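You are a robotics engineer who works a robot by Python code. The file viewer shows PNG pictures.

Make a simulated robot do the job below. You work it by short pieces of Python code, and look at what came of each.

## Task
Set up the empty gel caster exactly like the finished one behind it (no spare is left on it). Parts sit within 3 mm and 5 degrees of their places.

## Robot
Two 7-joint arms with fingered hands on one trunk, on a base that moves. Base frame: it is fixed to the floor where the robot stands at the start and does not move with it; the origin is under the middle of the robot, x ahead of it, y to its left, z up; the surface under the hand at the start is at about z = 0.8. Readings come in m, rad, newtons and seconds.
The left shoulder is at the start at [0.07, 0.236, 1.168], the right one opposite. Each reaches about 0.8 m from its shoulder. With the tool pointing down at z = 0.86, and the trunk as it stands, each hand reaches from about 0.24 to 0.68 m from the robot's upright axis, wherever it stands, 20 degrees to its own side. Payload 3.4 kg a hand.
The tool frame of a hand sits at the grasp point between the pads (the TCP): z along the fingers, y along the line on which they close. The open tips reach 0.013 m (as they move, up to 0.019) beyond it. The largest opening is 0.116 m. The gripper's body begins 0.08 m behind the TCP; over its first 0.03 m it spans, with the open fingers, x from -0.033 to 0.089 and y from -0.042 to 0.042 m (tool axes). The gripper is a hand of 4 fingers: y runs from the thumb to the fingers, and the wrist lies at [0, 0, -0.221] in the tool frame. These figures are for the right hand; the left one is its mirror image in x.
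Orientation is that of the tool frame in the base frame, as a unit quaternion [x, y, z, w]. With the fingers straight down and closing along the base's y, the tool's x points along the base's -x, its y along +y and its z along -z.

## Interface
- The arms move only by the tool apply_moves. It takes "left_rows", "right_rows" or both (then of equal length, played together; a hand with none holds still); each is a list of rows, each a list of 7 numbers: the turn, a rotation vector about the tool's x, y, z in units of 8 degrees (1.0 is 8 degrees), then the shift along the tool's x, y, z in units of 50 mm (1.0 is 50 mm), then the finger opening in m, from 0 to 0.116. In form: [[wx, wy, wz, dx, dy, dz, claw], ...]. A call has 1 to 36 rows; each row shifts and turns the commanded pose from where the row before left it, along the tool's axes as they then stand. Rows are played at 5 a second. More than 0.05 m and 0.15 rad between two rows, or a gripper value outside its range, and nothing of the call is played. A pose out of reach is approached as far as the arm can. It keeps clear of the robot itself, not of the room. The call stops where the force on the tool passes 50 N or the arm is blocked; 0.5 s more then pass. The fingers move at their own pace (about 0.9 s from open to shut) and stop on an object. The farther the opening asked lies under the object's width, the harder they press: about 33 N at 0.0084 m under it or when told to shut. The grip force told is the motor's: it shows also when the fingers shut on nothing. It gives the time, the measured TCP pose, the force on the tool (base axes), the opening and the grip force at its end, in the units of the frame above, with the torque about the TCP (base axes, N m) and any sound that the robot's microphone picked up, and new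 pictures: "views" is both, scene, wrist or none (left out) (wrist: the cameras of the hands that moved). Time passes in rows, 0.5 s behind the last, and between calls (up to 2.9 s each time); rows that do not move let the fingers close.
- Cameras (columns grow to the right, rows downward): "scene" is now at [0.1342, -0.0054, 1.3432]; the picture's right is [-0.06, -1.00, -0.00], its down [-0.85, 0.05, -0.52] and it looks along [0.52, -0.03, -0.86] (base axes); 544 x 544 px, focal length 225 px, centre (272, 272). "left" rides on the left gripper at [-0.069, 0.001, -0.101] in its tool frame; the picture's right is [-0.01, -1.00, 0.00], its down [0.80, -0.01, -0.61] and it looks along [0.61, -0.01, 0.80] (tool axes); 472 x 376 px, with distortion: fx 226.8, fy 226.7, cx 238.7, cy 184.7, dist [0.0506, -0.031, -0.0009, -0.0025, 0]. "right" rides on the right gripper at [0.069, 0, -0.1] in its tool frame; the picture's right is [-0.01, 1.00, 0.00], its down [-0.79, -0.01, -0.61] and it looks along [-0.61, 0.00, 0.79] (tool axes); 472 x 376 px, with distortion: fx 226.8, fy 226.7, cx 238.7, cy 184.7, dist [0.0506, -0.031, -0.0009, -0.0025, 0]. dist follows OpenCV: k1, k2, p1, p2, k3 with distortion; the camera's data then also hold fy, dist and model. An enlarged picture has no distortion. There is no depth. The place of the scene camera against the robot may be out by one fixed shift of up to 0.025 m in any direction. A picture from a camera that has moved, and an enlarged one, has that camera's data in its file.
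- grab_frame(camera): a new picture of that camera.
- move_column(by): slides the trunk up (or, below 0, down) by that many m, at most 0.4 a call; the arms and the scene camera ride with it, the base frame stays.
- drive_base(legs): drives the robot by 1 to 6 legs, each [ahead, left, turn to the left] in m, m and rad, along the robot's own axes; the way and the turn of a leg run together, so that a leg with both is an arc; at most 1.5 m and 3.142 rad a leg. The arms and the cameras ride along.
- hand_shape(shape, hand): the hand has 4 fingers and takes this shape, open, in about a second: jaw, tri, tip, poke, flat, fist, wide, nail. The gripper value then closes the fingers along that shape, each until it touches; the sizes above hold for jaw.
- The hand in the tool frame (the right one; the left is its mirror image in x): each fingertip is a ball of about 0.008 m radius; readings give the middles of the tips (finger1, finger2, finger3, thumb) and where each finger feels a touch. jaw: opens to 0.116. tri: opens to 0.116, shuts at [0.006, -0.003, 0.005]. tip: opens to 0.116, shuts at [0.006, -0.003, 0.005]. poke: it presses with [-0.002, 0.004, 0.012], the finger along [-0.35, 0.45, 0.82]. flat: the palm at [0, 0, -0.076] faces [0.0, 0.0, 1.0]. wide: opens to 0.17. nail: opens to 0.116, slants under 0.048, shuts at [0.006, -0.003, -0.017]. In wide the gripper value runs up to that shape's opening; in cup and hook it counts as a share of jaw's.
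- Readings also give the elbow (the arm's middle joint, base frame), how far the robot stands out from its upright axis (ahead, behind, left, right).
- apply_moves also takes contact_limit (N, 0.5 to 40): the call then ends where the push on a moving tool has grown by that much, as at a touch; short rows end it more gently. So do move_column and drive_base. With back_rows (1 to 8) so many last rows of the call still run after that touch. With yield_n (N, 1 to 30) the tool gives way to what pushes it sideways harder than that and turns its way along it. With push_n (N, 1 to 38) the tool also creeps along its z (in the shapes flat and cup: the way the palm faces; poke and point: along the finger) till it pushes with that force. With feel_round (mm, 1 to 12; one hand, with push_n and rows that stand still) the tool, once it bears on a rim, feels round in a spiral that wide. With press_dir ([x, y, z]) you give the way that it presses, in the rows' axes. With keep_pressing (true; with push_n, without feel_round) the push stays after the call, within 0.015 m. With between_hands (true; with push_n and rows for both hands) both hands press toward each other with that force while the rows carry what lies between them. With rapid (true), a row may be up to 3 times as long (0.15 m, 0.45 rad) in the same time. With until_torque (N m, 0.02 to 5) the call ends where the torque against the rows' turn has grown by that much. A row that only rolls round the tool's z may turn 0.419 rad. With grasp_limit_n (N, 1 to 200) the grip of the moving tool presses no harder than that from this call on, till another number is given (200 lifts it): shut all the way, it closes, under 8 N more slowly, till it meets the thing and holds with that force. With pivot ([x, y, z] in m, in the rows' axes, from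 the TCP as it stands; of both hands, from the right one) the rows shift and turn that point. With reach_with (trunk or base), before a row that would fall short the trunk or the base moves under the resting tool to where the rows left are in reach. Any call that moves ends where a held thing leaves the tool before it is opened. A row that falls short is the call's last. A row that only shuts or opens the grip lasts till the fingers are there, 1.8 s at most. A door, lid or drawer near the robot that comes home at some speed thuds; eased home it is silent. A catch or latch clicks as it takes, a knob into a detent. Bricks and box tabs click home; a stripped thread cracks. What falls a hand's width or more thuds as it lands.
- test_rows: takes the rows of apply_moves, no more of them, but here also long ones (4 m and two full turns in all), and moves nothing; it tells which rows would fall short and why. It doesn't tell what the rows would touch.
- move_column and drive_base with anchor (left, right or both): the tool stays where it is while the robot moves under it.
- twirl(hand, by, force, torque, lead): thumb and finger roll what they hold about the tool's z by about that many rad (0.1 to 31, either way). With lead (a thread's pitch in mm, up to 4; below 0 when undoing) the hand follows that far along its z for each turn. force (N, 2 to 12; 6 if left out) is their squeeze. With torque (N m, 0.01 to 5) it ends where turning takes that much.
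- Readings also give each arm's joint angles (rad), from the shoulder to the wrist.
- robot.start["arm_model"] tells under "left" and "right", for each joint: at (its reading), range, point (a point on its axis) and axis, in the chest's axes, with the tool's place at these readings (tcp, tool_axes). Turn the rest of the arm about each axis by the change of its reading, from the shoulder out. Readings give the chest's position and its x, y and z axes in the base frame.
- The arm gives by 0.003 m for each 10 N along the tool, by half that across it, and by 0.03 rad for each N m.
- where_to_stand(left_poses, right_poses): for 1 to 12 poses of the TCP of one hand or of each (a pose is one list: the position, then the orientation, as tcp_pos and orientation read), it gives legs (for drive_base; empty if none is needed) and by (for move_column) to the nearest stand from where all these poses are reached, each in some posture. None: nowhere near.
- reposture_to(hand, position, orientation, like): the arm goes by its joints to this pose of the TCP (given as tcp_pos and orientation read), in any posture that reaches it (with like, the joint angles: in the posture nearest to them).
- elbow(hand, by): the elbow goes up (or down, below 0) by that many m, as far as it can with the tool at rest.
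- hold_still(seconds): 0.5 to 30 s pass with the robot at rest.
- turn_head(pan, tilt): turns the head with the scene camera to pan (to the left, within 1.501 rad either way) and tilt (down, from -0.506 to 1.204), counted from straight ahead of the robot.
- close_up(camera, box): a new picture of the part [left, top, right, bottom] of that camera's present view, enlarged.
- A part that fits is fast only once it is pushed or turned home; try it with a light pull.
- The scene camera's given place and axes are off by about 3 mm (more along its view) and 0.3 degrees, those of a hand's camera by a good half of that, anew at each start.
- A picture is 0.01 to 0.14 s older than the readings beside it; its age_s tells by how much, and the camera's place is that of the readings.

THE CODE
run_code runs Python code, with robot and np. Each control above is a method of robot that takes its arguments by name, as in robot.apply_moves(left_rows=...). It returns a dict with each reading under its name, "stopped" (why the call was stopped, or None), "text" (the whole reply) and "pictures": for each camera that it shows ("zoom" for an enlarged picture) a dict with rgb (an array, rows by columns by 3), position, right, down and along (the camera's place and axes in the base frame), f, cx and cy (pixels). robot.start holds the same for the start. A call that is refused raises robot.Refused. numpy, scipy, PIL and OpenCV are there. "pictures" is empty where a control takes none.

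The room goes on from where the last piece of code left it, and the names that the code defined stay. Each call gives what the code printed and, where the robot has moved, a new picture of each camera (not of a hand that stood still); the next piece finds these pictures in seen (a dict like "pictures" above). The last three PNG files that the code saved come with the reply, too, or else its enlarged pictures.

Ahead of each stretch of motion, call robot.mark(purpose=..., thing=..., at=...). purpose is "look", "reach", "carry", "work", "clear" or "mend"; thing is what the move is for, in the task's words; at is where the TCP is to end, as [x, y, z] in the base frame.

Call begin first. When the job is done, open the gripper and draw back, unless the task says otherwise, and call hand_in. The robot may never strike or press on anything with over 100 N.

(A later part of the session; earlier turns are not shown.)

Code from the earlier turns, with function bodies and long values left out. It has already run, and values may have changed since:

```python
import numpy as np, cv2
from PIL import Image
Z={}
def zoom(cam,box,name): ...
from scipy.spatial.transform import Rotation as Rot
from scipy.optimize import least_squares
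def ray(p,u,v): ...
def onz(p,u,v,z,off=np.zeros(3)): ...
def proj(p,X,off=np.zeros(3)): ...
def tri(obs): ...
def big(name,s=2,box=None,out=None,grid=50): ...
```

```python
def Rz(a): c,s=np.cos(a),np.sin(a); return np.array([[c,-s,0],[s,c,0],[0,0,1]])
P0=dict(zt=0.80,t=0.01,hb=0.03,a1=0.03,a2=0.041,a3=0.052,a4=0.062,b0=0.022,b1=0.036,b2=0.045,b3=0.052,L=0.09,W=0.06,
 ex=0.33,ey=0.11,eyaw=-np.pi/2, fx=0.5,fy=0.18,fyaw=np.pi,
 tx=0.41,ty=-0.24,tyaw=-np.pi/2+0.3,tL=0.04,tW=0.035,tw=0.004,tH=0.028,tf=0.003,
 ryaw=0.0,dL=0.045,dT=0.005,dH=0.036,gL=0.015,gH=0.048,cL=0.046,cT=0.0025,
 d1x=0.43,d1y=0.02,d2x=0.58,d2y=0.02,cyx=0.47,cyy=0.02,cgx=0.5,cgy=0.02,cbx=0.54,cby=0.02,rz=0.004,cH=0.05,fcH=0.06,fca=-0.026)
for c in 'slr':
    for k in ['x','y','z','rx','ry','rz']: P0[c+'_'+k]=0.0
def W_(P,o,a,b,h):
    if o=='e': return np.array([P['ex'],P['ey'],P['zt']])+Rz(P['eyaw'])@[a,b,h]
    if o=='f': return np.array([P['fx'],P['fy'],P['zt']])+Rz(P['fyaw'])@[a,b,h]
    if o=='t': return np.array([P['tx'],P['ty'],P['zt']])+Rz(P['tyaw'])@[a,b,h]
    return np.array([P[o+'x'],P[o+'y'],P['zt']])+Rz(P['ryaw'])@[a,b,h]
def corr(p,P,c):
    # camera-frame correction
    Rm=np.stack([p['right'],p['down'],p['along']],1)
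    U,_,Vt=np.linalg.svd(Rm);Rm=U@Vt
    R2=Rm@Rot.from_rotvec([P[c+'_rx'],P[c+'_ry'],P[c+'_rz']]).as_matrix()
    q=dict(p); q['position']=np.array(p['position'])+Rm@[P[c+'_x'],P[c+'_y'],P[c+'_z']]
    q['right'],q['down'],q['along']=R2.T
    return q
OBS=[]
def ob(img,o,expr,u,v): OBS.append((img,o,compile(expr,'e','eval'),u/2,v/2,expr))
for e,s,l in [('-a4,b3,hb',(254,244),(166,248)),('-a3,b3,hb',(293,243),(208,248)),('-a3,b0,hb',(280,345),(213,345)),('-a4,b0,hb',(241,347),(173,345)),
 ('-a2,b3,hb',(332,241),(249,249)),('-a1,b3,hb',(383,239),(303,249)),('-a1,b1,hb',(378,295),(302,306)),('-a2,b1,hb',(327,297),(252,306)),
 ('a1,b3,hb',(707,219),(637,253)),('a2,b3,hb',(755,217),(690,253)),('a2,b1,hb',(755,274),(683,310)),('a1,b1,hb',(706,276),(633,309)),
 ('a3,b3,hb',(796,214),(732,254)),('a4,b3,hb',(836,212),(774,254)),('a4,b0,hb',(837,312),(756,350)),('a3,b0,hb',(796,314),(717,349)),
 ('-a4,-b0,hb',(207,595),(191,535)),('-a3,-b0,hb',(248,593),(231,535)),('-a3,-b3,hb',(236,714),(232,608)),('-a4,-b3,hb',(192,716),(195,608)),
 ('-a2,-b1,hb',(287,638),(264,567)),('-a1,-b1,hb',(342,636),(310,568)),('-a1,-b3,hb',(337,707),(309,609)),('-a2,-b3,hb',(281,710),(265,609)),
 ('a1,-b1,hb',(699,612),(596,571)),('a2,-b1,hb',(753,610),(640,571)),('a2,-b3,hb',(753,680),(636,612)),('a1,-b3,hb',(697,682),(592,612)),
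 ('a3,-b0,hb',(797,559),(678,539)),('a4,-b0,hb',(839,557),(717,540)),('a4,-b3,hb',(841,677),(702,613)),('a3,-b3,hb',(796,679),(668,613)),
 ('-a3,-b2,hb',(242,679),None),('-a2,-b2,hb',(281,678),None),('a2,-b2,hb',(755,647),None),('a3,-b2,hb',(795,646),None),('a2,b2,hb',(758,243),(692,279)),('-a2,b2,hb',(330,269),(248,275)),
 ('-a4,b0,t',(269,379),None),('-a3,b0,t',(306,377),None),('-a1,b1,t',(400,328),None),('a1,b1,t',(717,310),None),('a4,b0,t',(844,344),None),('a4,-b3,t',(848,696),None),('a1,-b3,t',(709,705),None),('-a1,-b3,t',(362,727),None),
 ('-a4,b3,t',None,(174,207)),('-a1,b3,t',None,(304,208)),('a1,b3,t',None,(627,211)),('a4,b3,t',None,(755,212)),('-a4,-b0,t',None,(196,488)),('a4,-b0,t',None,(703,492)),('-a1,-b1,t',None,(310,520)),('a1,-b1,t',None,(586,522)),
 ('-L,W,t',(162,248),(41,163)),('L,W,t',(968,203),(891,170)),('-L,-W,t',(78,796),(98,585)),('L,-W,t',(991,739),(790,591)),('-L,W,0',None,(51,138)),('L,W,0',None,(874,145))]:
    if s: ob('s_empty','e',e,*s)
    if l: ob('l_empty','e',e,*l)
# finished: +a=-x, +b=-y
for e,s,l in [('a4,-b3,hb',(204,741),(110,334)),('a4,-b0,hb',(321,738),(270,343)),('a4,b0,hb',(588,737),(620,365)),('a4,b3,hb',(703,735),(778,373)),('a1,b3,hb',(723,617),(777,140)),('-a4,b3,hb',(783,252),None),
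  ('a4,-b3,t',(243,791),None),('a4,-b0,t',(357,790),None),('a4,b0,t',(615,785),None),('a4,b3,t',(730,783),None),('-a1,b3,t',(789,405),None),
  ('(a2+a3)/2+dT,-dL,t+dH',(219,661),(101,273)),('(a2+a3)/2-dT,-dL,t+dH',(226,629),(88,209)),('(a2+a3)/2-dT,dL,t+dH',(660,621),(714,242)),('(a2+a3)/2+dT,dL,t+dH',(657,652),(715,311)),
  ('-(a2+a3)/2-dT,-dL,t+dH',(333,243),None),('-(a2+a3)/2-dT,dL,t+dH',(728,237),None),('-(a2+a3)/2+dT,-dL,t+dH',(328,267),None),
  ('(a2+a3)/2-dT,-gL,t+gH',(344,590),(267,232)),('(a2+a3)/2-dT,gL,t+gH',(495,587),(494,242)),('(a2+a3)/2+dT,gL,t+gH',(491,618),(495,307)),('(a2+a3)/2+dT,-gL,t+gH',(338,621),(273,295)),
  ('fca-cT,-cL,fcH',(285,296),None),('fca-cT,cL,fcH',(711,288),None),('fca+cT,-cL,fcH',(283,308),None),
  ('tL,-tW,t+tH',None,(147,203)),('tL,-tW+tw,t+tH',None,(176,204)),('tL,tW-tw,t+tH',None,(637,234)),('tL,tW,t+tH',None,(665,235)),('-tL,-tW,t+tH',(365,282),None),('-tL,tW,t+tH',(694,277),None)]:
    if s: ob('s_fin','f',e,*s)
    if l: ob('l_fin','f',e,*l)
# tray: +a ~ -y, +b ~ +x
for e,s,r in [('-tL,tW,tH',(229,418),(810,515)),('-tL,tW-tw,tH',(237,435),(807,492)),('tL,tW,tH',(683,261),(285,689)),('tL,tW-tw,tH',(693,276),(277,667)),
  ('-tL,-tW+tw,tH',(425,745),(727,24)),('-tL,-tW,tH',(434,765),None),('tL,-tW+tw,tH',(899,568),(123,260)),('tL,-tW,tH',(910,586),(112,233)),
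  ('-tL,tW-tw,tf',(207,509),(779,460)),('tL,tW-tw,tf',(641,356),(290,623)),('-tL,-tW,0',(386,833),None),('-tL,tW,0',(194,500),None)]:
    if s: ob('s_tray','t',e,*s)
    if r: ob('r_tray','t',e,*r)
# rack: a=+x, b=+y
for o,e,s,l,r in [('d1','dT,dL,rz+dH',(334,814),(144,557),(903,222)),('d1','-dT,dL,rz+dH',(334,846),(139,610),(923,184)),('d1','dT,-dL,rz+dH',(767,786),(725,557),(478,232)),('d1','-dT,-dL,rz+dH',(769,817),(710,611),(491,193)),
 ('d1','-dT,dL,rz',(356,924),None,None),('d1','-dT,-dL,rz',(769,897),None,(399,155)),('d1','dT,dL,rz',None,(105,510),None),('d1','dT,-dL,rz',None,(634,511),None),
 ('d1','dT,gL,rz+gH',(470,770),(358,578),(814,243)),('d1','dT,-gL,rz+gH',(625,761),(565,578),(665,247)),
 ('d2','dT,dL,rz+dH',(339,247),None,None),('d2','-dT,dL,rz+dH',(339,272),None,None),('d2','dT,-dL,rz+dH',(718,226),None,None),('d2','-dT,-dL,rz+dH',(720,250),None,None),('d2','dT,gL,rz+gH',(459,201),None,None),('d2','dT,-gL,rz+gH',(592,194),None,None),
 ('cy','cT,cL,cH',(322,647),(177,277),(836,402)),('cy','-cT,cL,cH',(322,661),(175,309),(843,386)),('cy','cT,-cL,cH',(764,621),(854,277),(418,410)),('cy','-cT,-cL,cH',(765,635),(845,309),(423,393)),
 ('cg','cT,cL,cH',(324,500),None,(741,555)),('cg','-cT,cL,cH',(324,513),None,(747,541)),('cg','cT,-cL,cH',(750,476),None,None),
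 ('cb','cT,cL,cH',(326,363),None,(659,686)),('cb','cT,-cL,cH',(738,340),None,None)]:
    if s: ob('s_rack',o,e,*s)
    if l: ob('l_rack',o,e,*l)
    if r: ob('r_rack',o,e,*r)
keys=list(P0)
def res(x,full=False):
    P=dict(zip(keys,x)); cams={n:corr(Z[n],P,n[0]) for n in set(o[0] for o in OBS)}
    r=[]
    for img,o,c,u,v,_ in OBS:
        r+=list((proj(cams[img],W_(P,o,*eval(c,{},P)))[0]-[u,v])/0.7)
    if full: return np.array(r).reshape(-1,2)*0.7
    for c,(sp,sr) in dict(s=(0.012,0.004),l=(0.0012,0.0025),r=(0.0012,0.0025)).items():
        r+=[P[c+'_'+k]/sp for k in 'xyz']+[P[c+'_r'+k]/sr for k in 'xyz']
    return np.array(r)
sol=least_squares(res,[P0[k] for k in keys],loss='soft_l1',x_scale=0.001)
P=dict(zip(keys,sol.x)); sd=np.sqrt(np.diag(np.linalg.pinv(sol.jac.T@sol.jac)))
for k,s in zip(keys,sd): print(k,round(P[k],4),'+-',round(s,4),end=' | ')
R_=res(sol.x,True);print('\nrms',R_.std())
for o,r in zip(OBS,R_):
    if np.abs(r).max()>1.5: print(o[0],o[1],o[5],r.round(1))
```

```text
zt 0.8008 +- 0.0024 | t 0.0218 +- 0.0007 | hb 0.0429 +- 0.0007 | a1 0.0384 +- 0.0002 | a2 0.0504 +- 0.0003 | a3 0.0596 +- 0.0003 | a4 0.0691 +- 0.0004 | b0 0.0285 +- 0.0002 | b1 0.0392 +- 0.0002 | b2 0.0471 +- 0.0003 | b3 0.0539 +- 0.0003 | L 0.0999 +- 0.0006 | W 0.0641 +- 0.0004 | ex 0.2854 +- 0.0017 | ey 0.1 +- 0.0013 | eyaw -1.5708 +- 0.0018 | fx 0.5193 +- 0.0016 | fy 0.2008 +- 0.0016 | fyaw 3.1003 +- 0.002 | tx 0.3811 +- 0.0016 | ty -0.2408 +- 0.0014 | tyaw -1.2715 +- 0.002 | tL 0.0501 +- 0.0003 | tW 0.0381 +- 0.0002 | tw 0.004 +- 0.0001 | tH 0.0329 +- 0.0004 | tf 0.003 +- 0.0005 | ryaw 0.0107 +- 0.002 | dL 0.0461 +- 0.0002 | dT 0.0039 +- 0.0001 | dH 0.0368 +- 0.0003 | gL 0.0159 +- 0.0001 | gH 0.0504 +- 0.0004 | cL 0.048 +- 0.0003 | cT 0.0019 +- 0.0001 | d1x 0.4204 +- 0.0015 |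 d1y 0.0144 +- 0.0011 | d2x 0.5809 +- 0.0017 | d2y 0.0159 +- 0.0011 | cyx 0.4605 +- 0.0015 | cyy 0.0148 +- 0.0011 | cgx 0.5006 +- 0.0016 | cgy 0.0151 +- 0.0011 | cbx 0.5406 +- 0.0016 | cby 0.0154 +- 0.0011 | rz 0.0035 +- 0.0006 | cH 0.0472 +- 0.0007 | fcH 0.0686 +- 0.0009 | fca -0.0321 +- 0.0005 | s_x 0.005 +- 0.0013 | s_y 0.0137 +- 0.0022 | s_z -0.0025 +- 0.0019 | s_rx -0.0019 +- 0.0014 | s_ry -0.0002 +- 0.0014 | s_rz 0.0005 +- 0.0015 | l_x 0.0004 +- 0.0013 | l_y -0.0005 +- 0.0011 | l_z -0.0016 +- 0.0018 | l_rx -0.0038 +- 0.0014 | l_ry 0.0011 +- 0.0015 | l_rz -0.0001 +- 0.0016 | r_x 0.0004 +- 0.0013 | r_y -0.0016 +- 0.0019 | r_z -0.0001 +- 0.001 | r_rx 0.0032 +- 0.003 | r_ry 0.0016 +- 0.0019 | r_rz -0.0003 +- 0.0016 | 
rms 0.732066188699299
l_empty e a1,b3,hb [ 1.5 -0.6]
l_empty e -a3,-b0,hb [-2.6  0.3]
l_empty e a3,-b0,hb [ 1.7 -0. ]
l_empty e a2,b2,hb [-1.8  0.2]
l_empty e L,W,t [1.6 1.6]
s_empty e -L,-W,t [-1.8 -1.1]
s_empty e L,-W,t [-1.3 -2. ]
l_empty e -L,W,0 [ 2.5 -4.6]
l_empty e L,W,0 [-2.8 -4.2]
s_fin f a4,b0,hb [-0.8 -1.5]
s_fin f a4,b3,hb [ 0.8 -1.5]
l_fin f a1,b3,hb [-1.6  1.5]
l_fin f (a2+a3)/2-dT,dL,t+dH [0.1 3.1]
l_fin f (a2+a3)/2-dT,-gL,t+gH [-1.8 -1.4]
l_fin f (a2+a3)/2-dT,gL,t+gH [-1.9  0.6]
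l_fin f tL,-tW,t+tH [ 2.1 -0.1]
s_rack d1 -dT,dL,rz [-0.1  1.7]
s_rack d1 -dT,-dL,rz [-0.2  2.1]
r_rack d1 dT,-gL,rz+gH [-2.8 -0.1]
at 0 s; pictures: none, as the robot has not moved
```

```python
am=robot.start['arm_model']
for h in ['left','right']:
    print(h); 
    for k,v in (am[h].items() if isinstance(am[h],dict) else enumerate(am[h])): print('  ',k,v)
def Rdown(yaw):
    # tool z down, tool y at base angle yaw
    y=np.array([np.cos(yaw),np.sin(yaw),0]); z=np.array([0,0,-1.]); return np.stack([np.cross(y,z),y,z],1)
def pose_of(r,h): return np.array(r[h+'_tcp_pos'],float),Rot.from_quat(r[h+'_orientation']).as_matrix()
def rows_from(p0,R0,poses):
    rows=[];p,R=p0,R0
    for q,Q,g in poses:
        rows.append(list(Rot.from_matrix(R.T@Q).as_rotvec()/np.radians(8))+list(R.T@(q-p)/0.05)+[float(g)])
        p,R=np.array(q),Q
    return [[float(a) for a in r] for r in rows]
S=robot.start
d=np.radians
def test(h,wps,r=None):
    p0,R0=pose_of(r or S,h)
    rows=rows_from(p0,R0,[(np.array(p),Rdown(d(y)),0.1) for p,y in wps])
    t=robot.test_rows(**{h+'_rows':rows}); print(h,wps,'\n  ->',t['text']); return t
t=test('right',[((0.381,-0.241,0.9),17),((0.381,-0.241,0.82),17),((0.381,-0.241,0.9),17),((0.285,0.1,0.9),0),((0.285,0.1,0.845),0)])
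print(t.keys())
t=test('right',[((0.381,-0.241,0.9),197),((0.381,-0.241,0.82),197),((0.381,-0.241,0.9),197),((0.285,0.1,0.9),180),((0.285,0.1,0.845),180)])
for y in (0,180):
    test('left',[((0.42,0.015,0.9),y),((0.42,0.015,0.835),y),((0.42,0.015,0.92),y),((0.285,0.045,0.92),90),((0.285,0.045,0.855),90),((0.285,0.045,0.92),90),((0.581,0.015,0.9),y),((0.581,0.015,0.835),y),((0.581,0.015,0.92),y),((0.285,0.155,0.92),90),((0.285,0.155,0.855),90)])
```

```text
left
   at [1.60588, 0.71663, -1.31912, 1.94674, -1.44391, 1.81532, -0.32149]
   range [[-1.15192, 2.96706], [-0.40143, 2.56563], [-2.56563, 2.56563], [0.03491, 2.51327], [-2.86234, 2.86234], [-2.00713, 2.00713], [-3.00197, 3.00197]]
   point [[0.0671, 0.1696, 0.0002], [0.0671, 0.2365, 0.0002], [0.1289, 0.2904, 0.0025], [0.2911, 0.3953, 0.0157], [0.3475, 0.3157, 0.043], [0.4106, 0.1258, 0.0932], [0.4109, 0.1257, 0.0382]]
   axis [[0.0, -1.0, 0.0004], [-0.0375, 0.0004, 0.9993], [-0.7535, -0.6569, -0.028], [0.1998, -0.1881, -0.9616], [-0.306, 0.9203, -0.2436], [0.9486, 0.3164, 0.0037], [-0.004, 0.0004, 1.0]]
   slides [False, False, False, False, False, False, False]
   tcp [0.4115, 0.1257, -0.1282]
   tool_axes [[-1.0, -0.0003, -0.004], [-0.0003, 1.0, -0.0004], [0.004, -0.0004, -1.0]]
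right
   at [-0.49393, 2.24135, 0.64333, 2.05739, 2.10853, -1.34216, -0.77545]
   range [[-1.15192, 2.96706], [-0.40143, 2.56563], [-2.56563, 2.56563], [0.03491, 2.51327], [-2.86234, 2.86234], [-2.00713, 2.00713], [-3.00197, 3.00197]]
   point [[0.0671, -0.1688, 0.0003], [0.0671, -0.2357, 0.0003], [0.0911, -0.2999, 0.0453], [0.1738, -0.4392, 0.1513], [0.26, -0.3865, 0.1439], [0.4008, -0.2429, 0.0977], [0.401, -0.2429, 0.0427]]
   axis [[0.0, -1.0, 0.0004], [-0.8816, 0.0002, 0.4719], [0.2932, -0.7833, 0.5481], [-0.233, 0.4975, 0.8356], [0.6824, 0.6958, -0.224], [0.7144, -0.6997, 0.0029], [0.004, -0.0001, -1.0]]
   slides [False, False, False, False, False, False, False]
   tcp [0.4017, -0.2429, -0.1237]
   tool_axes [[-1.0, -0.0005, -0.004], [-0.0005, 1.0, -0.0001], [0.004, -0.0001, -1.0]]
right [((0.381, -0.241, 0.9), 17), ((0.381, -0.241, 0.82), 17), ((0.381, -0.241, 0.9), 17), ((0.285, 0.1, 0.9), 0), ((0.285, 0.1, 0.845), 0)] 
  -> right hand would fall short: row 4, 5 (row 4: joint 1, 2 at its end (1 is at the shoulder); short by 0.2 m and 0.157 rad; another posture of the arm reaches the last pose; with reach_with the robot looks for a place from which the rows are in reach)
right fingertips at the last pose, as now bent (base frame): [[0.349, 0.12, 0.841], [0.349, 0.082, 0.841], [0.217, 0.081, 0.841], [0.217, 0.119, 0.841]]
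dict_keys(['stopped', 'text', 'right hand would fall short', 'right fingertips at the last pose, as now bent (base frame)', 'pictures'])
right [((0.381, -0.241, 0.9), 197), ((0.381, -0.241, 0.82), 197), ((0.381, -0.241, 0.9), 197), ((0.285, 0.1, 0.9), 180), ((0.285, 0.1, 0.845), 180)] 
  -> right hand would fall short: row 4, 5 (row 4: joint 1, 2 at its end (1 is at the shoulder); short by 0.197 m and 0.157 rad; another posture of the arm reaches the last pose; with reach_with the robot looks for a place from which the rows are in reach)
right fingertips at the last pose, as now bent (base frame): [[0.217, 0.081, 0.841], [0.217, 0.119, 0.841], [0.349, 0.12, 0.842], [0.349, 0.082, 0.841]]
left [((0.42, 0.015, 0.9), 0), ((0.42, 0.015, 0.835), 0), ((0.42, 0.015, 0.92), 0), ((0.285, 0.045, 0.92), 90), ((0.285, 0.045, 0.855), 90), ((0.285, 0.045, 0.92), 90), ((0.581, 0.015, 0.9), 0), ((0.581, 0.015, 0.835), 0), ((0.581, 0.015, 0.92), 0), ((0.285, 0.155, 0.92), 90), ((0.285, 0.155, 0.855), 90)] 
  -> left hand would fall short: row 10 (row 10: joint 4 at its end (1 is at the shoulder); short by 0.006 m and 0.017 rad; another posture of the arm reaches the last pose; with reach_with the robot looks for a place from which the rows are in reach)
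left fingertips at the last pose, as now bent (base frame): [[0.303, 0.222, 0.85], [0.265, 0.222, 0.85], [0.265, 0.09, 0.85], [0.303, 0.09, 0.85]]
left [((0.42, 0.015, 0.9), 180), ((0.42, 0.015, 0.835), 180), ((0.42, 0.015, 0.92), 180), ((0.285, 0.045, 0.92), 90), ((0.285, 0.045, 0.855), 90), ((0.285, 0.045, 0.92), 90), ((0.581, 0.015, 0.9), 180), ((0.581, 0.015, 0.835), 180), ((0.581, 0.015, 0.92), 180), ((0.285, 0.155, 0.92), 90), ((0.285, 0.155, 0.855), 90)] 
  -> left hand would fall short: row 10 (row 10: joint 4 at its end (1 is at the shoulder); short by 0.006 m and 0.017 rad; another posture of the arm reaches the last pose; with reach_with the robot looks for a place from which the rows are in reach)
left fingertips at the last pose, as now bent (base frame): [[0.303, 0.222, 0.85], [0.265, 0.222, 0.85], [0.265, 0.09, 0.85], [0.303, 0.09, 0.85]]
at 0 s; pictures: scene
```

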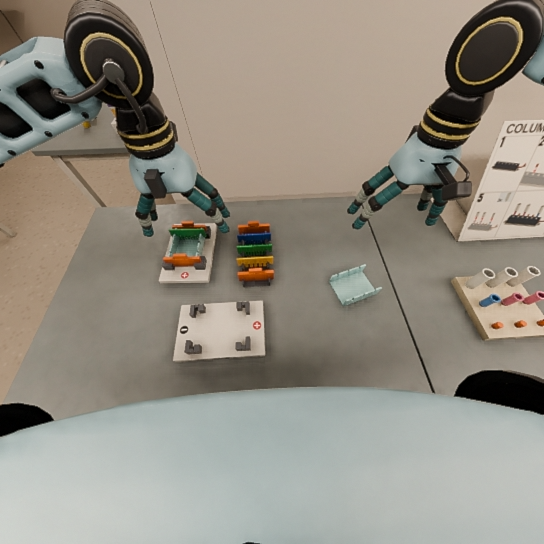

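```python
def fk(h,q,chest=None):
    m=am[h]; R=np.eye(3); t=np.zeros(3); pts=[]
    for i in range(7):
        a=np.array(m['axis'][i]);a/=np.linalg.norm(a);c=np.array(m['point'][i])
        pts.append(R@c+t)
        Ri=Rot.from_rotvec(a*(q[i]-m['at'][i])).as_matrix()
        t=t+R@(c-Ri@c); R=R@Ri
    cp=np.array(S['chest position']) if chest is None else chest; cR=np.array(S['chest axes']).T
    return cp+cR@(R@m['tcp']+t), cR@R@np.array(m['tool_axes']).T, [cp+cR@p for p in pts]
def ik(h,p,R,q0,chest=None,w=0.003):
    lo,hi=np.array(am[h]['range']).T
    def f(q):
        a,B,_=fk(h,q,chest); return np.r_[a-p,0.2*Rot.from_matrix(R.T@B).as_rotvec(),w*(q-q0)]
    s=least_squares(f,np.clip(q0,lo+.051,hi-.051),bounds=(lo+.05,hi-.05)); return s.x,np.linalg.norm(s.fun[:6])
for h in ['left','right']: print(fk(h,am[h]['at'])[0],S[h+'_tcp_pos'])
for y in (17,-163):
    test('left',[((0.40,-0.05,0.98),(90+y)/2),((0.381,-0.241,0.9),y),((0.381,-0.241,0.82),y)])
for nm,kw in [('L all',dict(left_poses=[list(p)+list(Rot.from_matrix(Rdown(d(y))).as_quat()) for p,y in [((0.381,-0.241,0.82),17),((0.381,-0.241,0.9),17),((0.285,0.1,0.9),0),((0.285,0.155,0.9),90),((0.581,0.015,0.835),0),((0.581,0.015,0.91),0)]])),
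  ('R all',dict(right_poses=[list(p)+list(Rot.from_matrix(Rdown(d(y))).as_quat()) for p,y in [((0.381,-0.241,0.82),17),((0.381,-0.241,0.9),17),((0.285,0.1,0.9),0),((0.285,0.155,0.9),90),((0.581,0.015,0.835),0),((0.581,0.015,0.91),0)]]))]:
    print(nm,robot.where_to_stand(**kw)['text'])
rng=np.random.default_rng(0)
lo,hi=np.array(am['right']['range']).T
for y in (0,180):
  for i in range(10):
    q,e=ik('right',np.array([0.285,0.1,0.86]),Rdown(d(y)),rng.uniform(lo,hi),w=0.0003)
    if e<0.002: print(y,q.round(2),round(e,4),fk('right',q)[2][3].round(2))
```

```text
[0.4150795  0.12445128 1.03892153] [0.4165, 0.1241, 1.0388]
[ 0.40529075 -0.24415052  1.04329859] [0.407, -0.2442, 1.0413]
left [((0.4, -0.05, 0.98), 53.5), ((0.381, -0.241, 0.9), 17), ((0.381, -0.241, 0.82), 17)] 
  -> left hand would fall short: row 2, 3 (row 2: the arm would meet the other arm; short by 0.091 m and 0.279 rad; no clear posture reaches the last pose from here; it does with the base 0.071 m ahead and -0.071 to the left; it does with the tool turned by [-0.506, -0.157, 0.0] rad about the base axes; with reach_with the robot looks for a place from which the rows are in reach)
left fingertips at the last pose, as now bent (base frame): [[0.449, -0.239, 0.815], [0.438, -0.202, 0.815], [0.312, -0.241, 0.815], [0.323, -0.277, 0.815]]
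left [((0.4, -0.05, 0.98), -36.5), ((0.381, -0.241, 0.9), -163), ((0.381, -0.241, 0.82), -163)] 
  -> left hand would fall short: row 2, 3 (row 2: joint 7 at its end (1 is at the shoulder); short by 0.14 m and 1.484 rad; no clear posture reaches the last pose from here; it does with the base 0.071 m ahead and -0.071 to the left; it does with the tool turned by [-0.244, -0.454, 0.0] rad about the base axes; with reach_with the robot looks for a place from which the rows are in reach)
left fingertips at the last pose, as now bent (base frame): [[0.312, -0.241, 0.815], [0.323, -0.277, 0.815], [0.449, -0.239, 0.815], [0.438, -0.202, 0.815]]
L all legs: [[0.0, 0.0, -1.047]]
by: 0.2
R all legs: [[0.075, 0.075, 0.0], [0.0, 0.0, 0.262]]
by: 0.1
0 [ 2.15 -0.35 -2.18  1.78  2.14 -0.76  1.7 ] 0.0 [ 0.29 -0.12  1.29]
0 [ 0.8  -0.08 -1.31  1.78  0.82 -1.96  1.59] 0.0 [ 0.27 -0.19  0.99]
0 [ 1.33 -0.03 -1.67  1.78 -1.83  1.53 -1.31] 0.0 [ 0.33 -0.2   1.1 ]
0 [ 1.79 -0.15 -1.97  1.78 -1.44  1.11 -1.29] 0.0 [ 0.33 -0.17  1.21]
0 [ 0.8  -0.08 -1.31  1.78  0.82 -1.96  1.59] 0.0 [ 0.27 -0.19  0.99]
180 [ 1.32 -0.03 -1.67  1.78  1.31 -1.54 -1.32] 0.0 [ 0.33 -0.2   1.1 ]
180 [ 0.8  -0.08 -1.31  1.78  0.82 -1.96 -1.55] 0.0 [ 0.27 -0.19  0.99]
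180 [ 2.15 -0.35 -2.18  1.78 -0.99  0.76  1.69] 0.0 [ 0.29 -0.12  1.29]
at 0 s; pictures: scene
```

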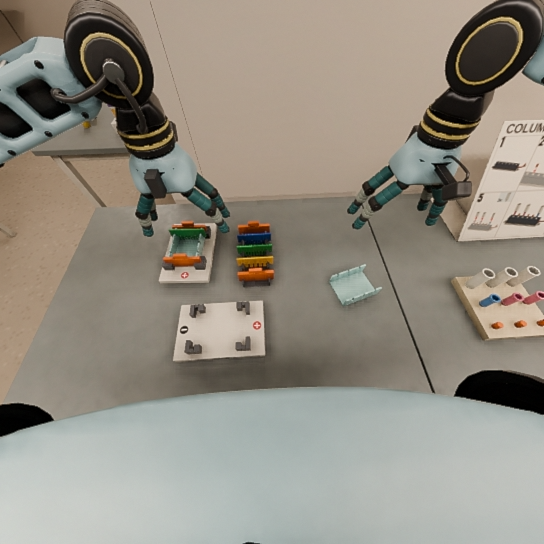

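```python
q0=np.array(S['right_joint angles'])
hov=np.array([0.381,-0.241,0.93])
cands=[]
for y in (17,197):
  for i in range(40):
    q,e=ik('right',hov,Rdown(d(y)),rng.uniform(lo,hi),w=0.0003)
    if e<0.002 and q[1]<1.5:
        path=[fk('right',q0+(q-q0)*s) for s in np.linspace(0,1,21)]
        pp=np.array([a[0] for a in path]); tilt=max(np.degrees(np.arccos(-a[1][2,2])) for a in path)
        dev=np.linalg.norm(pp-np.linspace(pp[0],pp[-1],21),axis=1).max()
        cands.append((dev,y,q,tilt,pp))
cands.sort(key=lambda c:c[0])
for dev,y,q,tilt,pp in cands[:14]: print(round(dev,3),y,q.round(2),round(tilt),fk('right',q)[2][3].round(2),pp.min(0).round(2),pp.max(0).round(2))
for uv in [(95,208),(12,398),(450,278),(484,338),(458,240),(544,238),(504,122)]: print(uv,onz(corr(S['pictures']['scene'],P,'s'),*uv,0.8).round(3))
# how far left does the present branch reach?
for dz in (0,0.1,0.2,-0.1):
  for yy in (-0.15,-0.1,-0.05,0,0.05,0.1):
    q,e=ik('right',np.array([0.285,yy,0.86]),Rdown(0),q0,chest=np.array(S['chest position'])+[0,0,dz],w=0.0003); print(dz,yy,q.round(2),round(e,3))
```

```text
code10:10: RuntimeWarning: invalid value encountered in arccos
  pp=np.array([a[0] for a in path]); tilt=max(np.degrees(np.arccos(-a[1][2,2])) for a in path)
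Traceback (most recent call last):
  File "code10", line 14, in <module>
    for dev,y,q,tilt,pp in cands[:14]: print(round(dev,3),y,q.round(2),round(tilt),fk('right',q)[2][3].round(2),pp.min(0).round(2),pp.max(0).round(2))
                                                                       ~~~~~^^^^^^
ValueError: cannot convert float NaN to integer
at 0 s; pictures: none, as the robot has not moved
```

```python
for dev,y,q,tilt,pp in cands[:14]: print(round(dev,3),y,q.round(2),np.round(tilt),fk('right',q)[2][3].round(2),pp.min(0).round(2),pp.max(0).round(2))
for uv in [(95,208),(12,398),(450,278),(484,338),(458,240),(544,238),(504,122)]: print(uv,onz(corr(S['pictures']['scene'],P,'s'),*uv,0.8).round(3))
for dz in (0,0.1,0.2,-0.1):
  for yy in (-0.15,-0.1,-0.05,0,0.05,0.1):
    q,e=ik('right',np.array([0.285,yy,0.86]),Rdown(0),q0,chest=np.array(S['chest position'])+[0,0,dz],w=0.0003); print(dz,yy,q.round(2),round(e,3))
```

```text
0.11 17 [ 2.37  1.   -2.52  2.21  1.77 -1.16  0.68] nan [ 0.2  -0.46  1.27] [ 0.38 -0.35  0.93] [ 0.41 -0.19  1.05]
0.126 197 [ 1.97  1.16 -2.06  2.21  1.62 -1.38 -2.43] nan [ 0.2  -0.48  1.21] [ 0.37 -0.37  0.93] [ 0.41 -0.23  1.05]
0.129 17 [ 1.79  1.19 -1.87  2.21  1.58 -1.45  0.71] nan [ 0.2  -0.48  1.19] [ 0.37 -0.37  0.93] [ 0.41 -0.24  1.05]
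0.13 197 [ 1.32  1.2  -1.36  2.21  1.48 -1.61 -2.43] nan [ 0.19 -0.48  1.14] [ 0.37 -0.37  0.93] [ 0.41 -0.24  1.05]
0.13 197 [ 1.53  1.21 -1.59  2.21  1.53 -1.54 -2.43] nan [ 0.2  -0.48  1.16] [ 0.37 -0.37  0.93] [ 0.41 -0.24  1.05]
0.13 17 [ 1.5   1.21 -1.55  2.21  1.52 -1.55  0.71] nan [ 0.19 -0.48  1.16] [ 0.37 -0.37  0.93] [ 0.41 -0.24  1.05]
0.13 17 [ 1.48  1.21 -1.53  2.21  1.52 -1.55  0.71] nan [ 0.19 -0.48  1.16] [ 0.37 -0.37  0.93] [ 0.41 -0.24  1.05]
0.13 17 [ 0.63  0.97 -0.58  2.21  1.25 -1.96  0.63] nan [ 0.19 -0.45  1.05] [ 0.36 -0.37  0.93] [ 0.41 -0.24  1.04]
0.13 17 [ 0.63  0.97 -0.58  2.21  1.25 -1.96  0.63] nan [ 0.19 -0.45  1.05] [ 0.36 -0.37  0.93] [ 0.41 -0.24  1.04]
0.265 17 [ 2.37  1.   -2.52  2.21 -1.37  1.16 -2.46] nan [ 0.2  -0.46  1.27] [ 0.37 -0.41  0.93] [ 0.57 -0.07  1.16]
0.265 197 [ 2.37  1.   -2.52  2.21 -1.37  1.16  0.68] nan [ 0.2  -0.46  1.27] [ 0.37 -0.41  0.93] [ 0.57 -0.07  1.16]
0.265 197 [ 2.37  1.   -2.52  2.21 -1.37  1.16  0.68] nan [ 0.2  -0.46  1.27] [ 0.37 -0.41  0.93] [ 0.57 -0.07  1.16]
0.276 17 [ 2.11  1.13 -2.21  2.21 -1.48  1.32 -2.43] nan [ 0.2  -0.47  1.22] [ 0.37 -0.4   0.93] [ 0.57 -0.1   1.18]
0.276 197 [ 0.93  1.13 -0.94  2.21 -1.75  1.76  0.69] nan [ 0.19 -0.47  1.1 ] [ 0.36 -0.32  0.93] [ 0.58 -0.14  1.21]
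(95, 208) [0.731 0.549 0.8  ]
(12, 398) [0.171 0.531 0.8  ]
(450, 278) [ 0.394 -0.515  0.8  ]
(484, 338) [ 0.231 -0.519  0.8  ]
(458, 240) [ 0.522 -0.601  0.8  ]
(544, 238) [ 0.513 -0.867  0.8  ]
(504, 122) [ 1.187 -1.152  0.8  ]
0 -0.15 [-1.03  2.47  0.7   2.46  1.45 -0.94  1.65] 0.001
0 -0.1 [-1.1   2.52  0.82  2.44  1.47 -0.93  1.7 ] 0.019
0 -0.05 [-1.1   2.52  0.87  2.44  1.49 -0.86  1.71] 0.051
0 0 [-1.1   2.52  0.91  2.43  1.51 -0.79  1.71] 0.084
0 0.05 [-1.1   2.52  0.94  2.43  1.52 -0.72  1.72] 0.119
0 0.1 [-1.1   2.52  0.97  2.43  1.52 -0.66  1.73] 0.155
0.1 -0.15 [-1.1   2.52  0.4   2.38  1.12 -0.6   1.74] 0.044
0.1 -0.1 [-1.1   2.52  0.48  2.4   1.17 -0.59  1.74] 0.072
0.1 -0.05 [-1.1   2.52  0.56  2.41  1.21 -0.57  1.75] 0.102
0.1 0 [-1.1   2.52  0.62  2.42  1.25 -0.54  1.76] 0.133
0.1 0.05 [-1.1   2.52  0.68  2.42  1.27 -0.51  1.77] 0.167
0.1 0.1 [-1.1   2.52  0.73  2.43  1.3  -0.48  1.78] 0.202
0.2 -0.15 [-1.1   2.52  0.2   2.31  0.9  -0.36  1.81] 0.12
0.2 -0.1 [-1.1   2.52  0.28  2.34  0.96 -0.37  1.81] 0.144
0.2 -0.05 [-1.1   2.52  0.35  2.36  1.   -0.38  1.81] 0.171
0.2 0 [-1.1   2.52  0.42  2.38  1.04 -0.38  1.82] 0.199
0.2 0.05 [-1.1   2.52  0.49  2.4   1.08 -0.37  1.83] 0.23
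0.2 0.1 [-1.1   2.52  0.55  2.41  1.11 -0.37  1.83] 0.263
-0.1 -0.15 [-0.57  2.52  0.7   2.46  2.06 -0.96  1.31] 0.011
-0.1 -0.1 [-0.89  2.52  1.04  2.44  1.88 -1.12  1.59] 0.0
-0.1 -0.05 [-1.1   2.52  1.24  2.4   1.8  -1.2   1.67] 0.022
-0.1 0 [-1.1   2.52  1.25  2.39  1.79 -1.09  1.68] 0.056
-0.1 0.05 [-1.1   2.52  1.26  2.39  1.78 -0.98  1.68] 0.09
-0.1 0.1 [-1.1   2.52  1.26  2.39  1.77 -0.87  1.69] 0.126
at 0 s; pictures: none, as the robot has not moved
```

```python
from scipy.ndimage import map_coordinates, gaussian_filter
D=dict(t=0.0218,bt=0.012,hb=0.021,a1=0.0384,a2=0.0504,a3=0.0596,a4=0.0691,b0=0.0285,b1=0.0392,b2=0.0471,b3=0.0539,L=0.1,W=0.0645,
       tL=0.05,tW=0.038,tw=0.004,tH=0.033,tf=0.003,na=0.032,nw=0.0025,nd=0.007,
       dL=0.046,dT=0.004,dH=0.037,gL=0.016,gH=0.050,cL=0.048,cT=0.002,cB=0.024)
def bx(a0,a1,b0,b1,h0,h1): return [[min(a0,a1),min(b0,b1),min(h0,h1)],[max(a0,a1),max(b0,b1),max(h0,h1)]]
def boxes(kind,D):
    g=type('o',(),D); B=[]
    if kind=='caster': # origin: middle of the plate's top
        B.append(bx(-g.L,g.L,-g.W,g.W,-g.bt,0))
        for s in(1,-1):
            for u in(1,-1):
                B+=[bx(s*g.a1,s*g.a2,u*g.b1,u*g.b3,0,g.hb),bx(s*g.a2,s*g.a3,u*g.b2,u*g.b3,0,g.hb),bx(s*g.a3,s*g.a4,u*g.b0,u*g.b3,0,g.hb)]
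    if kind=='tray':
        B.append(bx(-g.tL,g.tL,-g.tW+g.tw,g.tW-g.tw,0,g.tf))
        for u in(1,-1):
            B.append(bx(-g.tL,g.tL,u*g.tW,u*(g.tW-g.tw),0,g.tH-g.nd))
            for x0,x1 in[(-g.tL,-g.na-g.nw),(-g.na+g.nw,-g.nw),(g.nw,g.na-g.nw),(g.na+g.nw,g.tL)]: B.append(bx(x0,x1,u*g.tW,u*(g.tW-g.tw),g.tH-g.nd,g.tH))
    if kind=='dam': B=[bx(-g.dT,g.dT,-g.dL,g.dL,0,g.dH),bx(-g.dT,g.dT,-g.gL,g.gL,g.dH,g.gH)]
    if kind=='comb': B=[bx(-g.cT,g.cT,-g.cL,g.cL,-g.cB,0)] # origin: top middle
    return np.array(B)
def inside(B,X): return ((X[:,None]>B[None,:,0])&(X[:,None]<B[None,:,1])).all(2).any(1)
def samples(kind,D,step=0.002):
    B=boxes(kind,D); out=[]
    for i,(lo_,hi_) in enumerate(B):
        for ax in range(3):
            o=[k for k in range(3) if k!=ax]; Ln=hi_[ax]-lo_[ax]; n=max(1,int((Ln-0.002)/step)); 
            for s0 in(0,1):
                for s1 in(0,1):
                    F=np.zeros((n,3)); F[:,ax]=(0.001+(np.arange(n)+.5)/n*(Ln-0.002))/Ln; F[:,o[0]]=s0; F[:,o[1]]=s1
                    X=lo_+F*(hi_-lo_); cnt=0
                    for e0 in(-1,1):
                        for e1 in(-1,1):
                            e=np.zeros(3);e[o[0]]=e0*1e-4;e[o[1]]=e1*1e-4; cnt=cnt+inside(B,X+e)
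                    for f,c in zip(F,cnt):
                        if c==1 or c==3 or (c==2 and False): out.append((i,ax,*f))
    return np.array(out)
def pts_of(kind,D,sm):
    B=boxes(kind,D)[sm[:,0].astype(int)]; return B[:,0]+sm[:,2:]*(B[:,1]-B[:,0])
def hidden(cam,X,objs,D):
    hid=np.zeros(len(X),bool)
    for kind,p,R in objs:
        B=boxes(kind,D); o=R.T@(cam-p); Xl=(X-p)@R; dd=Xl-o; dd[np.abs(dd)<1e-12]=1e-12
        t0=(B[None,:,0]+5e-5-o)/dd[:,None]; t1=(B[None,:,1]-5e-5-o)/dd[:,None]
        tn=np.minimum(t0,t1).max(2); tx=np.maximum(t0,t1).min(2)
        hid|=((tn<tx)&(tn<1)&(tx>0)).any(1)
    return hid
def fit(imgs,scene,x0,free,prior={},iters=(8,5,3,3),masks={},skip=None,minG=2.0,verbose=True,step=0.002):
    """scene(x,name)->(cam, [(kind,p,R)], D, indexes of objects to fit)"""
    x=dict(x0); G={n:gaussian_filter(Z[n]['rgb'].astype(float),(0.8,0.8,0)) for n in imgs}; SM={}
    for win in iters:
        M=[]
        for n in imgs:
            cam,objs,Dd,use=scene(x,n); H,Wd=G[n].shape[:2]
            for j in use:
                kind,p,R=objs[j]
                if kind not in SM: SM[kind]=samples(kind,Dd,step)
                sm=SM[kind]; Xl=pts_of(kind,Dd,sm); X=Xl@R.T+p; T=R.T[sm[:,1].astype(int)]
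                ok=~hidden(cam['position'],X,objs,Dd)&((X-cam['position'])@cam['along']>0.02)
                if skip: ok&=~skip(kind,Xl,sm,n)
                uv=proj(cam,X); tt=proj(cam,X+T*5e-4)-uv; tl=np.linalg.norm(tt,axis=1); tt/=tl[:,None]+1e-9; nn=np.c_[-tt[:,1],tt[:,0]]
                ok&=(uv[:,0]>win+3)&(uv[:,0]<Wd-win-3)&(uv[:,1]>win+3)&(uv[:,1]<H-win-3)&(tl>0.25*np.median(tl))
                for poly in masks.get(n,[]):
                    ok&=np.array([cv2.pointPolygonTest(np.array(poly,np.float32),(float(a),float(b)),False)<0 for a,b in uv])
                if not ok.any(): continue
                sm,uv,tt,nn=sm[ok],uv[ok],tt[ok],nn[ok]
                s=np.arange(-win-1,win+1.01,0.5); w=np.array([-2,-1,0,1,2.])
                Q=uv[:,None,None]+s[None,:,None,None]*nn[:,None,None]+w[None,None,:,None]*tt[:,None,None]-0.5
                pr=np.stack([map_coordinates(G[n][...,c],[Q[...,1],Q[...,0]],order=1,mode='nearest').mean(2) for c in range(3)],-1)
                g=np.linalg.norm(pr[:,2:]-pr[:,:-2],axis=2); ss=s[1:-1]
                pk=(g[:,1:-1]>=g[:,:-2])&(g[:,1:-1]>=g[:,2:]); sc=np.sqrt(g[:,1:-1])*pk*np.exp(-.5*(ss[1:-1]/(0.6*win))**2)
                k=sc.argmax(1)+1; i=np.arange(len(k)); a,b,c=g[i,k-1],g[i,k],g[i,k+1]
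                off=ss[k]+0.25*(a-c)/np.minimum(a-2*b+c,-1e-6); good=(sc.max(1)>0)&(b>minG)
                M.append((n,j,sm[good],(uv+off[:,None]*nn)[good],nn[good],np.minimum(1,b[good]/10)))
        def f(v,full=False):
            y=dict(x);y.update(zip(free,v)); r=[];C={}
            for n,j,sm,uv,nn,w in M:
                if n not in C: C[n]=scene(y,n)
                cam,objs,Dd,_=C[n]; kind,p,R=objs[j]
                r.append(((proj(cam,pts_of(kind,Dd,sm)@R.T+p)-uv)*nn).sum(1)*(1 if full else w))
            r=np.concatenate(r)
            if full: return r
            r=np.sign(r)*np.sqrt(np.log1p((r/0.8)**2))*0.6
            return np.r_[r,[(y[k]-m)/sg for k,(m,sg) in prior.items()]]
        if free:
            so=least_squares(f,[x[k] for k in free],x_scale=1e-3,max_nfev=25); x.update(zip(free,so.x))
    if verbose and free:
        r=f(so.x,True); sd=np.sqrt(np.diag(np.linalg.pinv(so.jac.T@so.jac)))
        print('n',len(r),'median |r|',np.median(np.abs(r)).round(2),'in1px',(np.abs(r)<1).mean().round(2))
        print(' '.join(f'{k}={x[k]*1000:.2f}({s*1000:.2f})' for k,s in zip(free,sd)))
    return x
def overlay(n,scene,x,s=2,out=None,step=0.001):
    cam,objs,Dd,use=scene(x,n); im=cv2.resize(Z[n]['rgb'],None,fx=s,fy=s,interpolation=cv2.INTER_CUBIC).copy()
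    for j,(kind,p,R) in enumerate(objs):
        X=pts_of(kind,Dd,samples(kind,Dd,step))@R.T+p; X=X[~hidden(cam['position'],X,objs,Dd)&((X-cam['position'])@cam['along']>0.02)]
        if len(X)==0: continue
        for u,v in proj(cam,X)*s:
            if 0<=u<im.shape[1]-1 and 0<=v<im.shape[0]-1: cv2.circle(im,(int(u),int(v)),1,[(255,0,255),(255,0,0),(0,0,255),(255,255,0),(0,255,255)][j%5],-1)
    Image.fromarray(im).save(out or 'o_'+n+'.png')
X0={k:P[k] for k in P if k[:2] in('s_','l_','r_') or k in 'zt ex ey eyaw fx fy fyaw tx ty tyaw ryaw d1x d1y d2x d2y cyx cyy cgx cgy cbx cby rz cH fcH fca'.split()}
X0.update(D); X0.update(fta=0,ftb=0,fd1=0.055,fd2=-0.055,fd1b=0,fd2b=0,fcb=0); X0['fcH']=0.0468
def scene0(x,n):
    Dd={k:x[k] for k in D}; cam=corr(Z[n],x,n[0]); z=x['zt']; v=lambda *a:np.array(a)
    if 'empty' in n: return cam,[('caster',v(x['ex'],x['ey'],z+x['t']),Rz(x['eyaw']))],Dd,[0]
    if 'tray' in n: return cam,[('tray',v(x['tx'],x['ty'],z),Rz(x['tyaw']))],Dd,[0]
    if 'fin' in n:
        p=v(x['fx'],x['fy'],z+x['t']);R=Rz(x['fyaw'])
        return cam,[('caster',p,R),('tray',p+R@[x['fta'],x['ftb'],0],R),('dam',p+R@[x['fd1'],x['fd1b'],0],R),('dam',p+R@[x['fd2'],x['fd2b'],0],R),('comb',p+R@[x['fca'],x['fcb'],x['fcH']],R)],Dd,range(5)
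    R=Rz(x['ryaw'])
    return cam,[('dam',v(x[k+'x'],x[k+'y'],z+x['rz']),R) for k in('d1','d2')]+[('comb',v(x[k+'x'],x[k+'y'],z+x['cH']),R) for k in('cy','cg','cb')],Dd,range(5)
CP={}
for c,(sp,sr) in dict(s=(0.012,0.004),l=(0.0012,0.0025),r=(0.0012,0.0025)).items():
    for k in 'xyz': CP[c+'_'+k]=(0,sp); CP[c+'_r'+k]=(0,sr)
imgs0=['s_empty','l_empty','s_tray','r_tray','s_fin','l_fin','s_rack','l_rack','r_rack']
import time;t0=time.time()
X1=fit(imgs0,scene0,X0,list(X0),CP,iters=(4,3),masks={'r_rack':[[(80,190),(215,210),(230,260),(290,320),(360,376),(80,376)]]})
print(time.time()-t0)
for n in ['s_fin','l_empty','s_tray']: overlay(n,scene0,X1)
```

```text
n 6343 median |r| 0.29 in1px 0.85
zt=800.41(1.75) ex=285.84(1.07) ey=99.61(1.14) eyaw=-1572.51(1.61) fx=518.68(1.07) fy=199.23(1.44) fyaw=3097.54(1.63) tx=381.49(0.94) ty=-240.03(1.21) tyaw=-1272.10(1.65) ryaw=8.99(1.65) d1x=420.18(0.88) d1y=14.27(0.94) d2x=579.96(1.17) d2y=15.52(0.98) cyx=460.21(0.91) cyy=14.64(0.95) cgx=500.21(0.97) cgy=14.91(0.96) cbx=540.25(1.06) cby=15.27(0.97) rz=3.64(0.40) cH=48.92(0.41) fcH=48.93(1.47) fca=-31.84(1.30) s_x=3.89(1.07) s_y=13.59(1.15) s_z=-0.65(1.64) s_rx=-1.16(0.62) s_ry=1.34(1.02) s_rz=2.59(1.37) l_x=0.35(1.16) l_y=0.01(0.94) l_z=-1.40(0.90) l_rx=-3.34(0.75) l_ry=2.43(1.17) l_rz=1.60(1.35) r_x=0.36(1.16) r_y=-1.21(0.93) r_z=0.40(0.91) r_rx=4.25(1.32) r_ry=4.30(1.44) r_rz=0.35(1.39) t=22.29(0.42) bt=13.07(0.17) hb=23.11(0.16) a1=38.15(0.18) a2=49.99(0.24) a3=59.47(0.27) a4=68.74(0.31) b0=28.52(0.15) b1=38.93(0.20) b2=46.69(0.24) b3=53.48(0.24) L=99.50(0.44) W=64.50(0.29) tL=50.07(0.23) tW=38.01(0.17) tw=3.95(0.05) tH=32.87(0.27) tf=2.83(0.27) na=32.03(0.16) nw=2.37(0.06) nd=8.49(0.31) dL=45.78(0.21) dT=3.94(0.03) dH=38.54(0.23) gL=15.65(0.10) gH=51.88(0.28) cL=47.74(0.22) cT=1.94(0.02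) cB=23.65(0.17) fta=-0.06(0.09) ftb=-1.13(0.10) fd1=54.71(0.25) fd2=-54.87(0.29) fd1b=-0.46(0.10) fd2b=-0.35(0.14) fcb=-0.08(0.66)
41.5305392742157
at 0 s; pictures: o_s_fin.png, o_l_empty.png, o_s_tray.png
```

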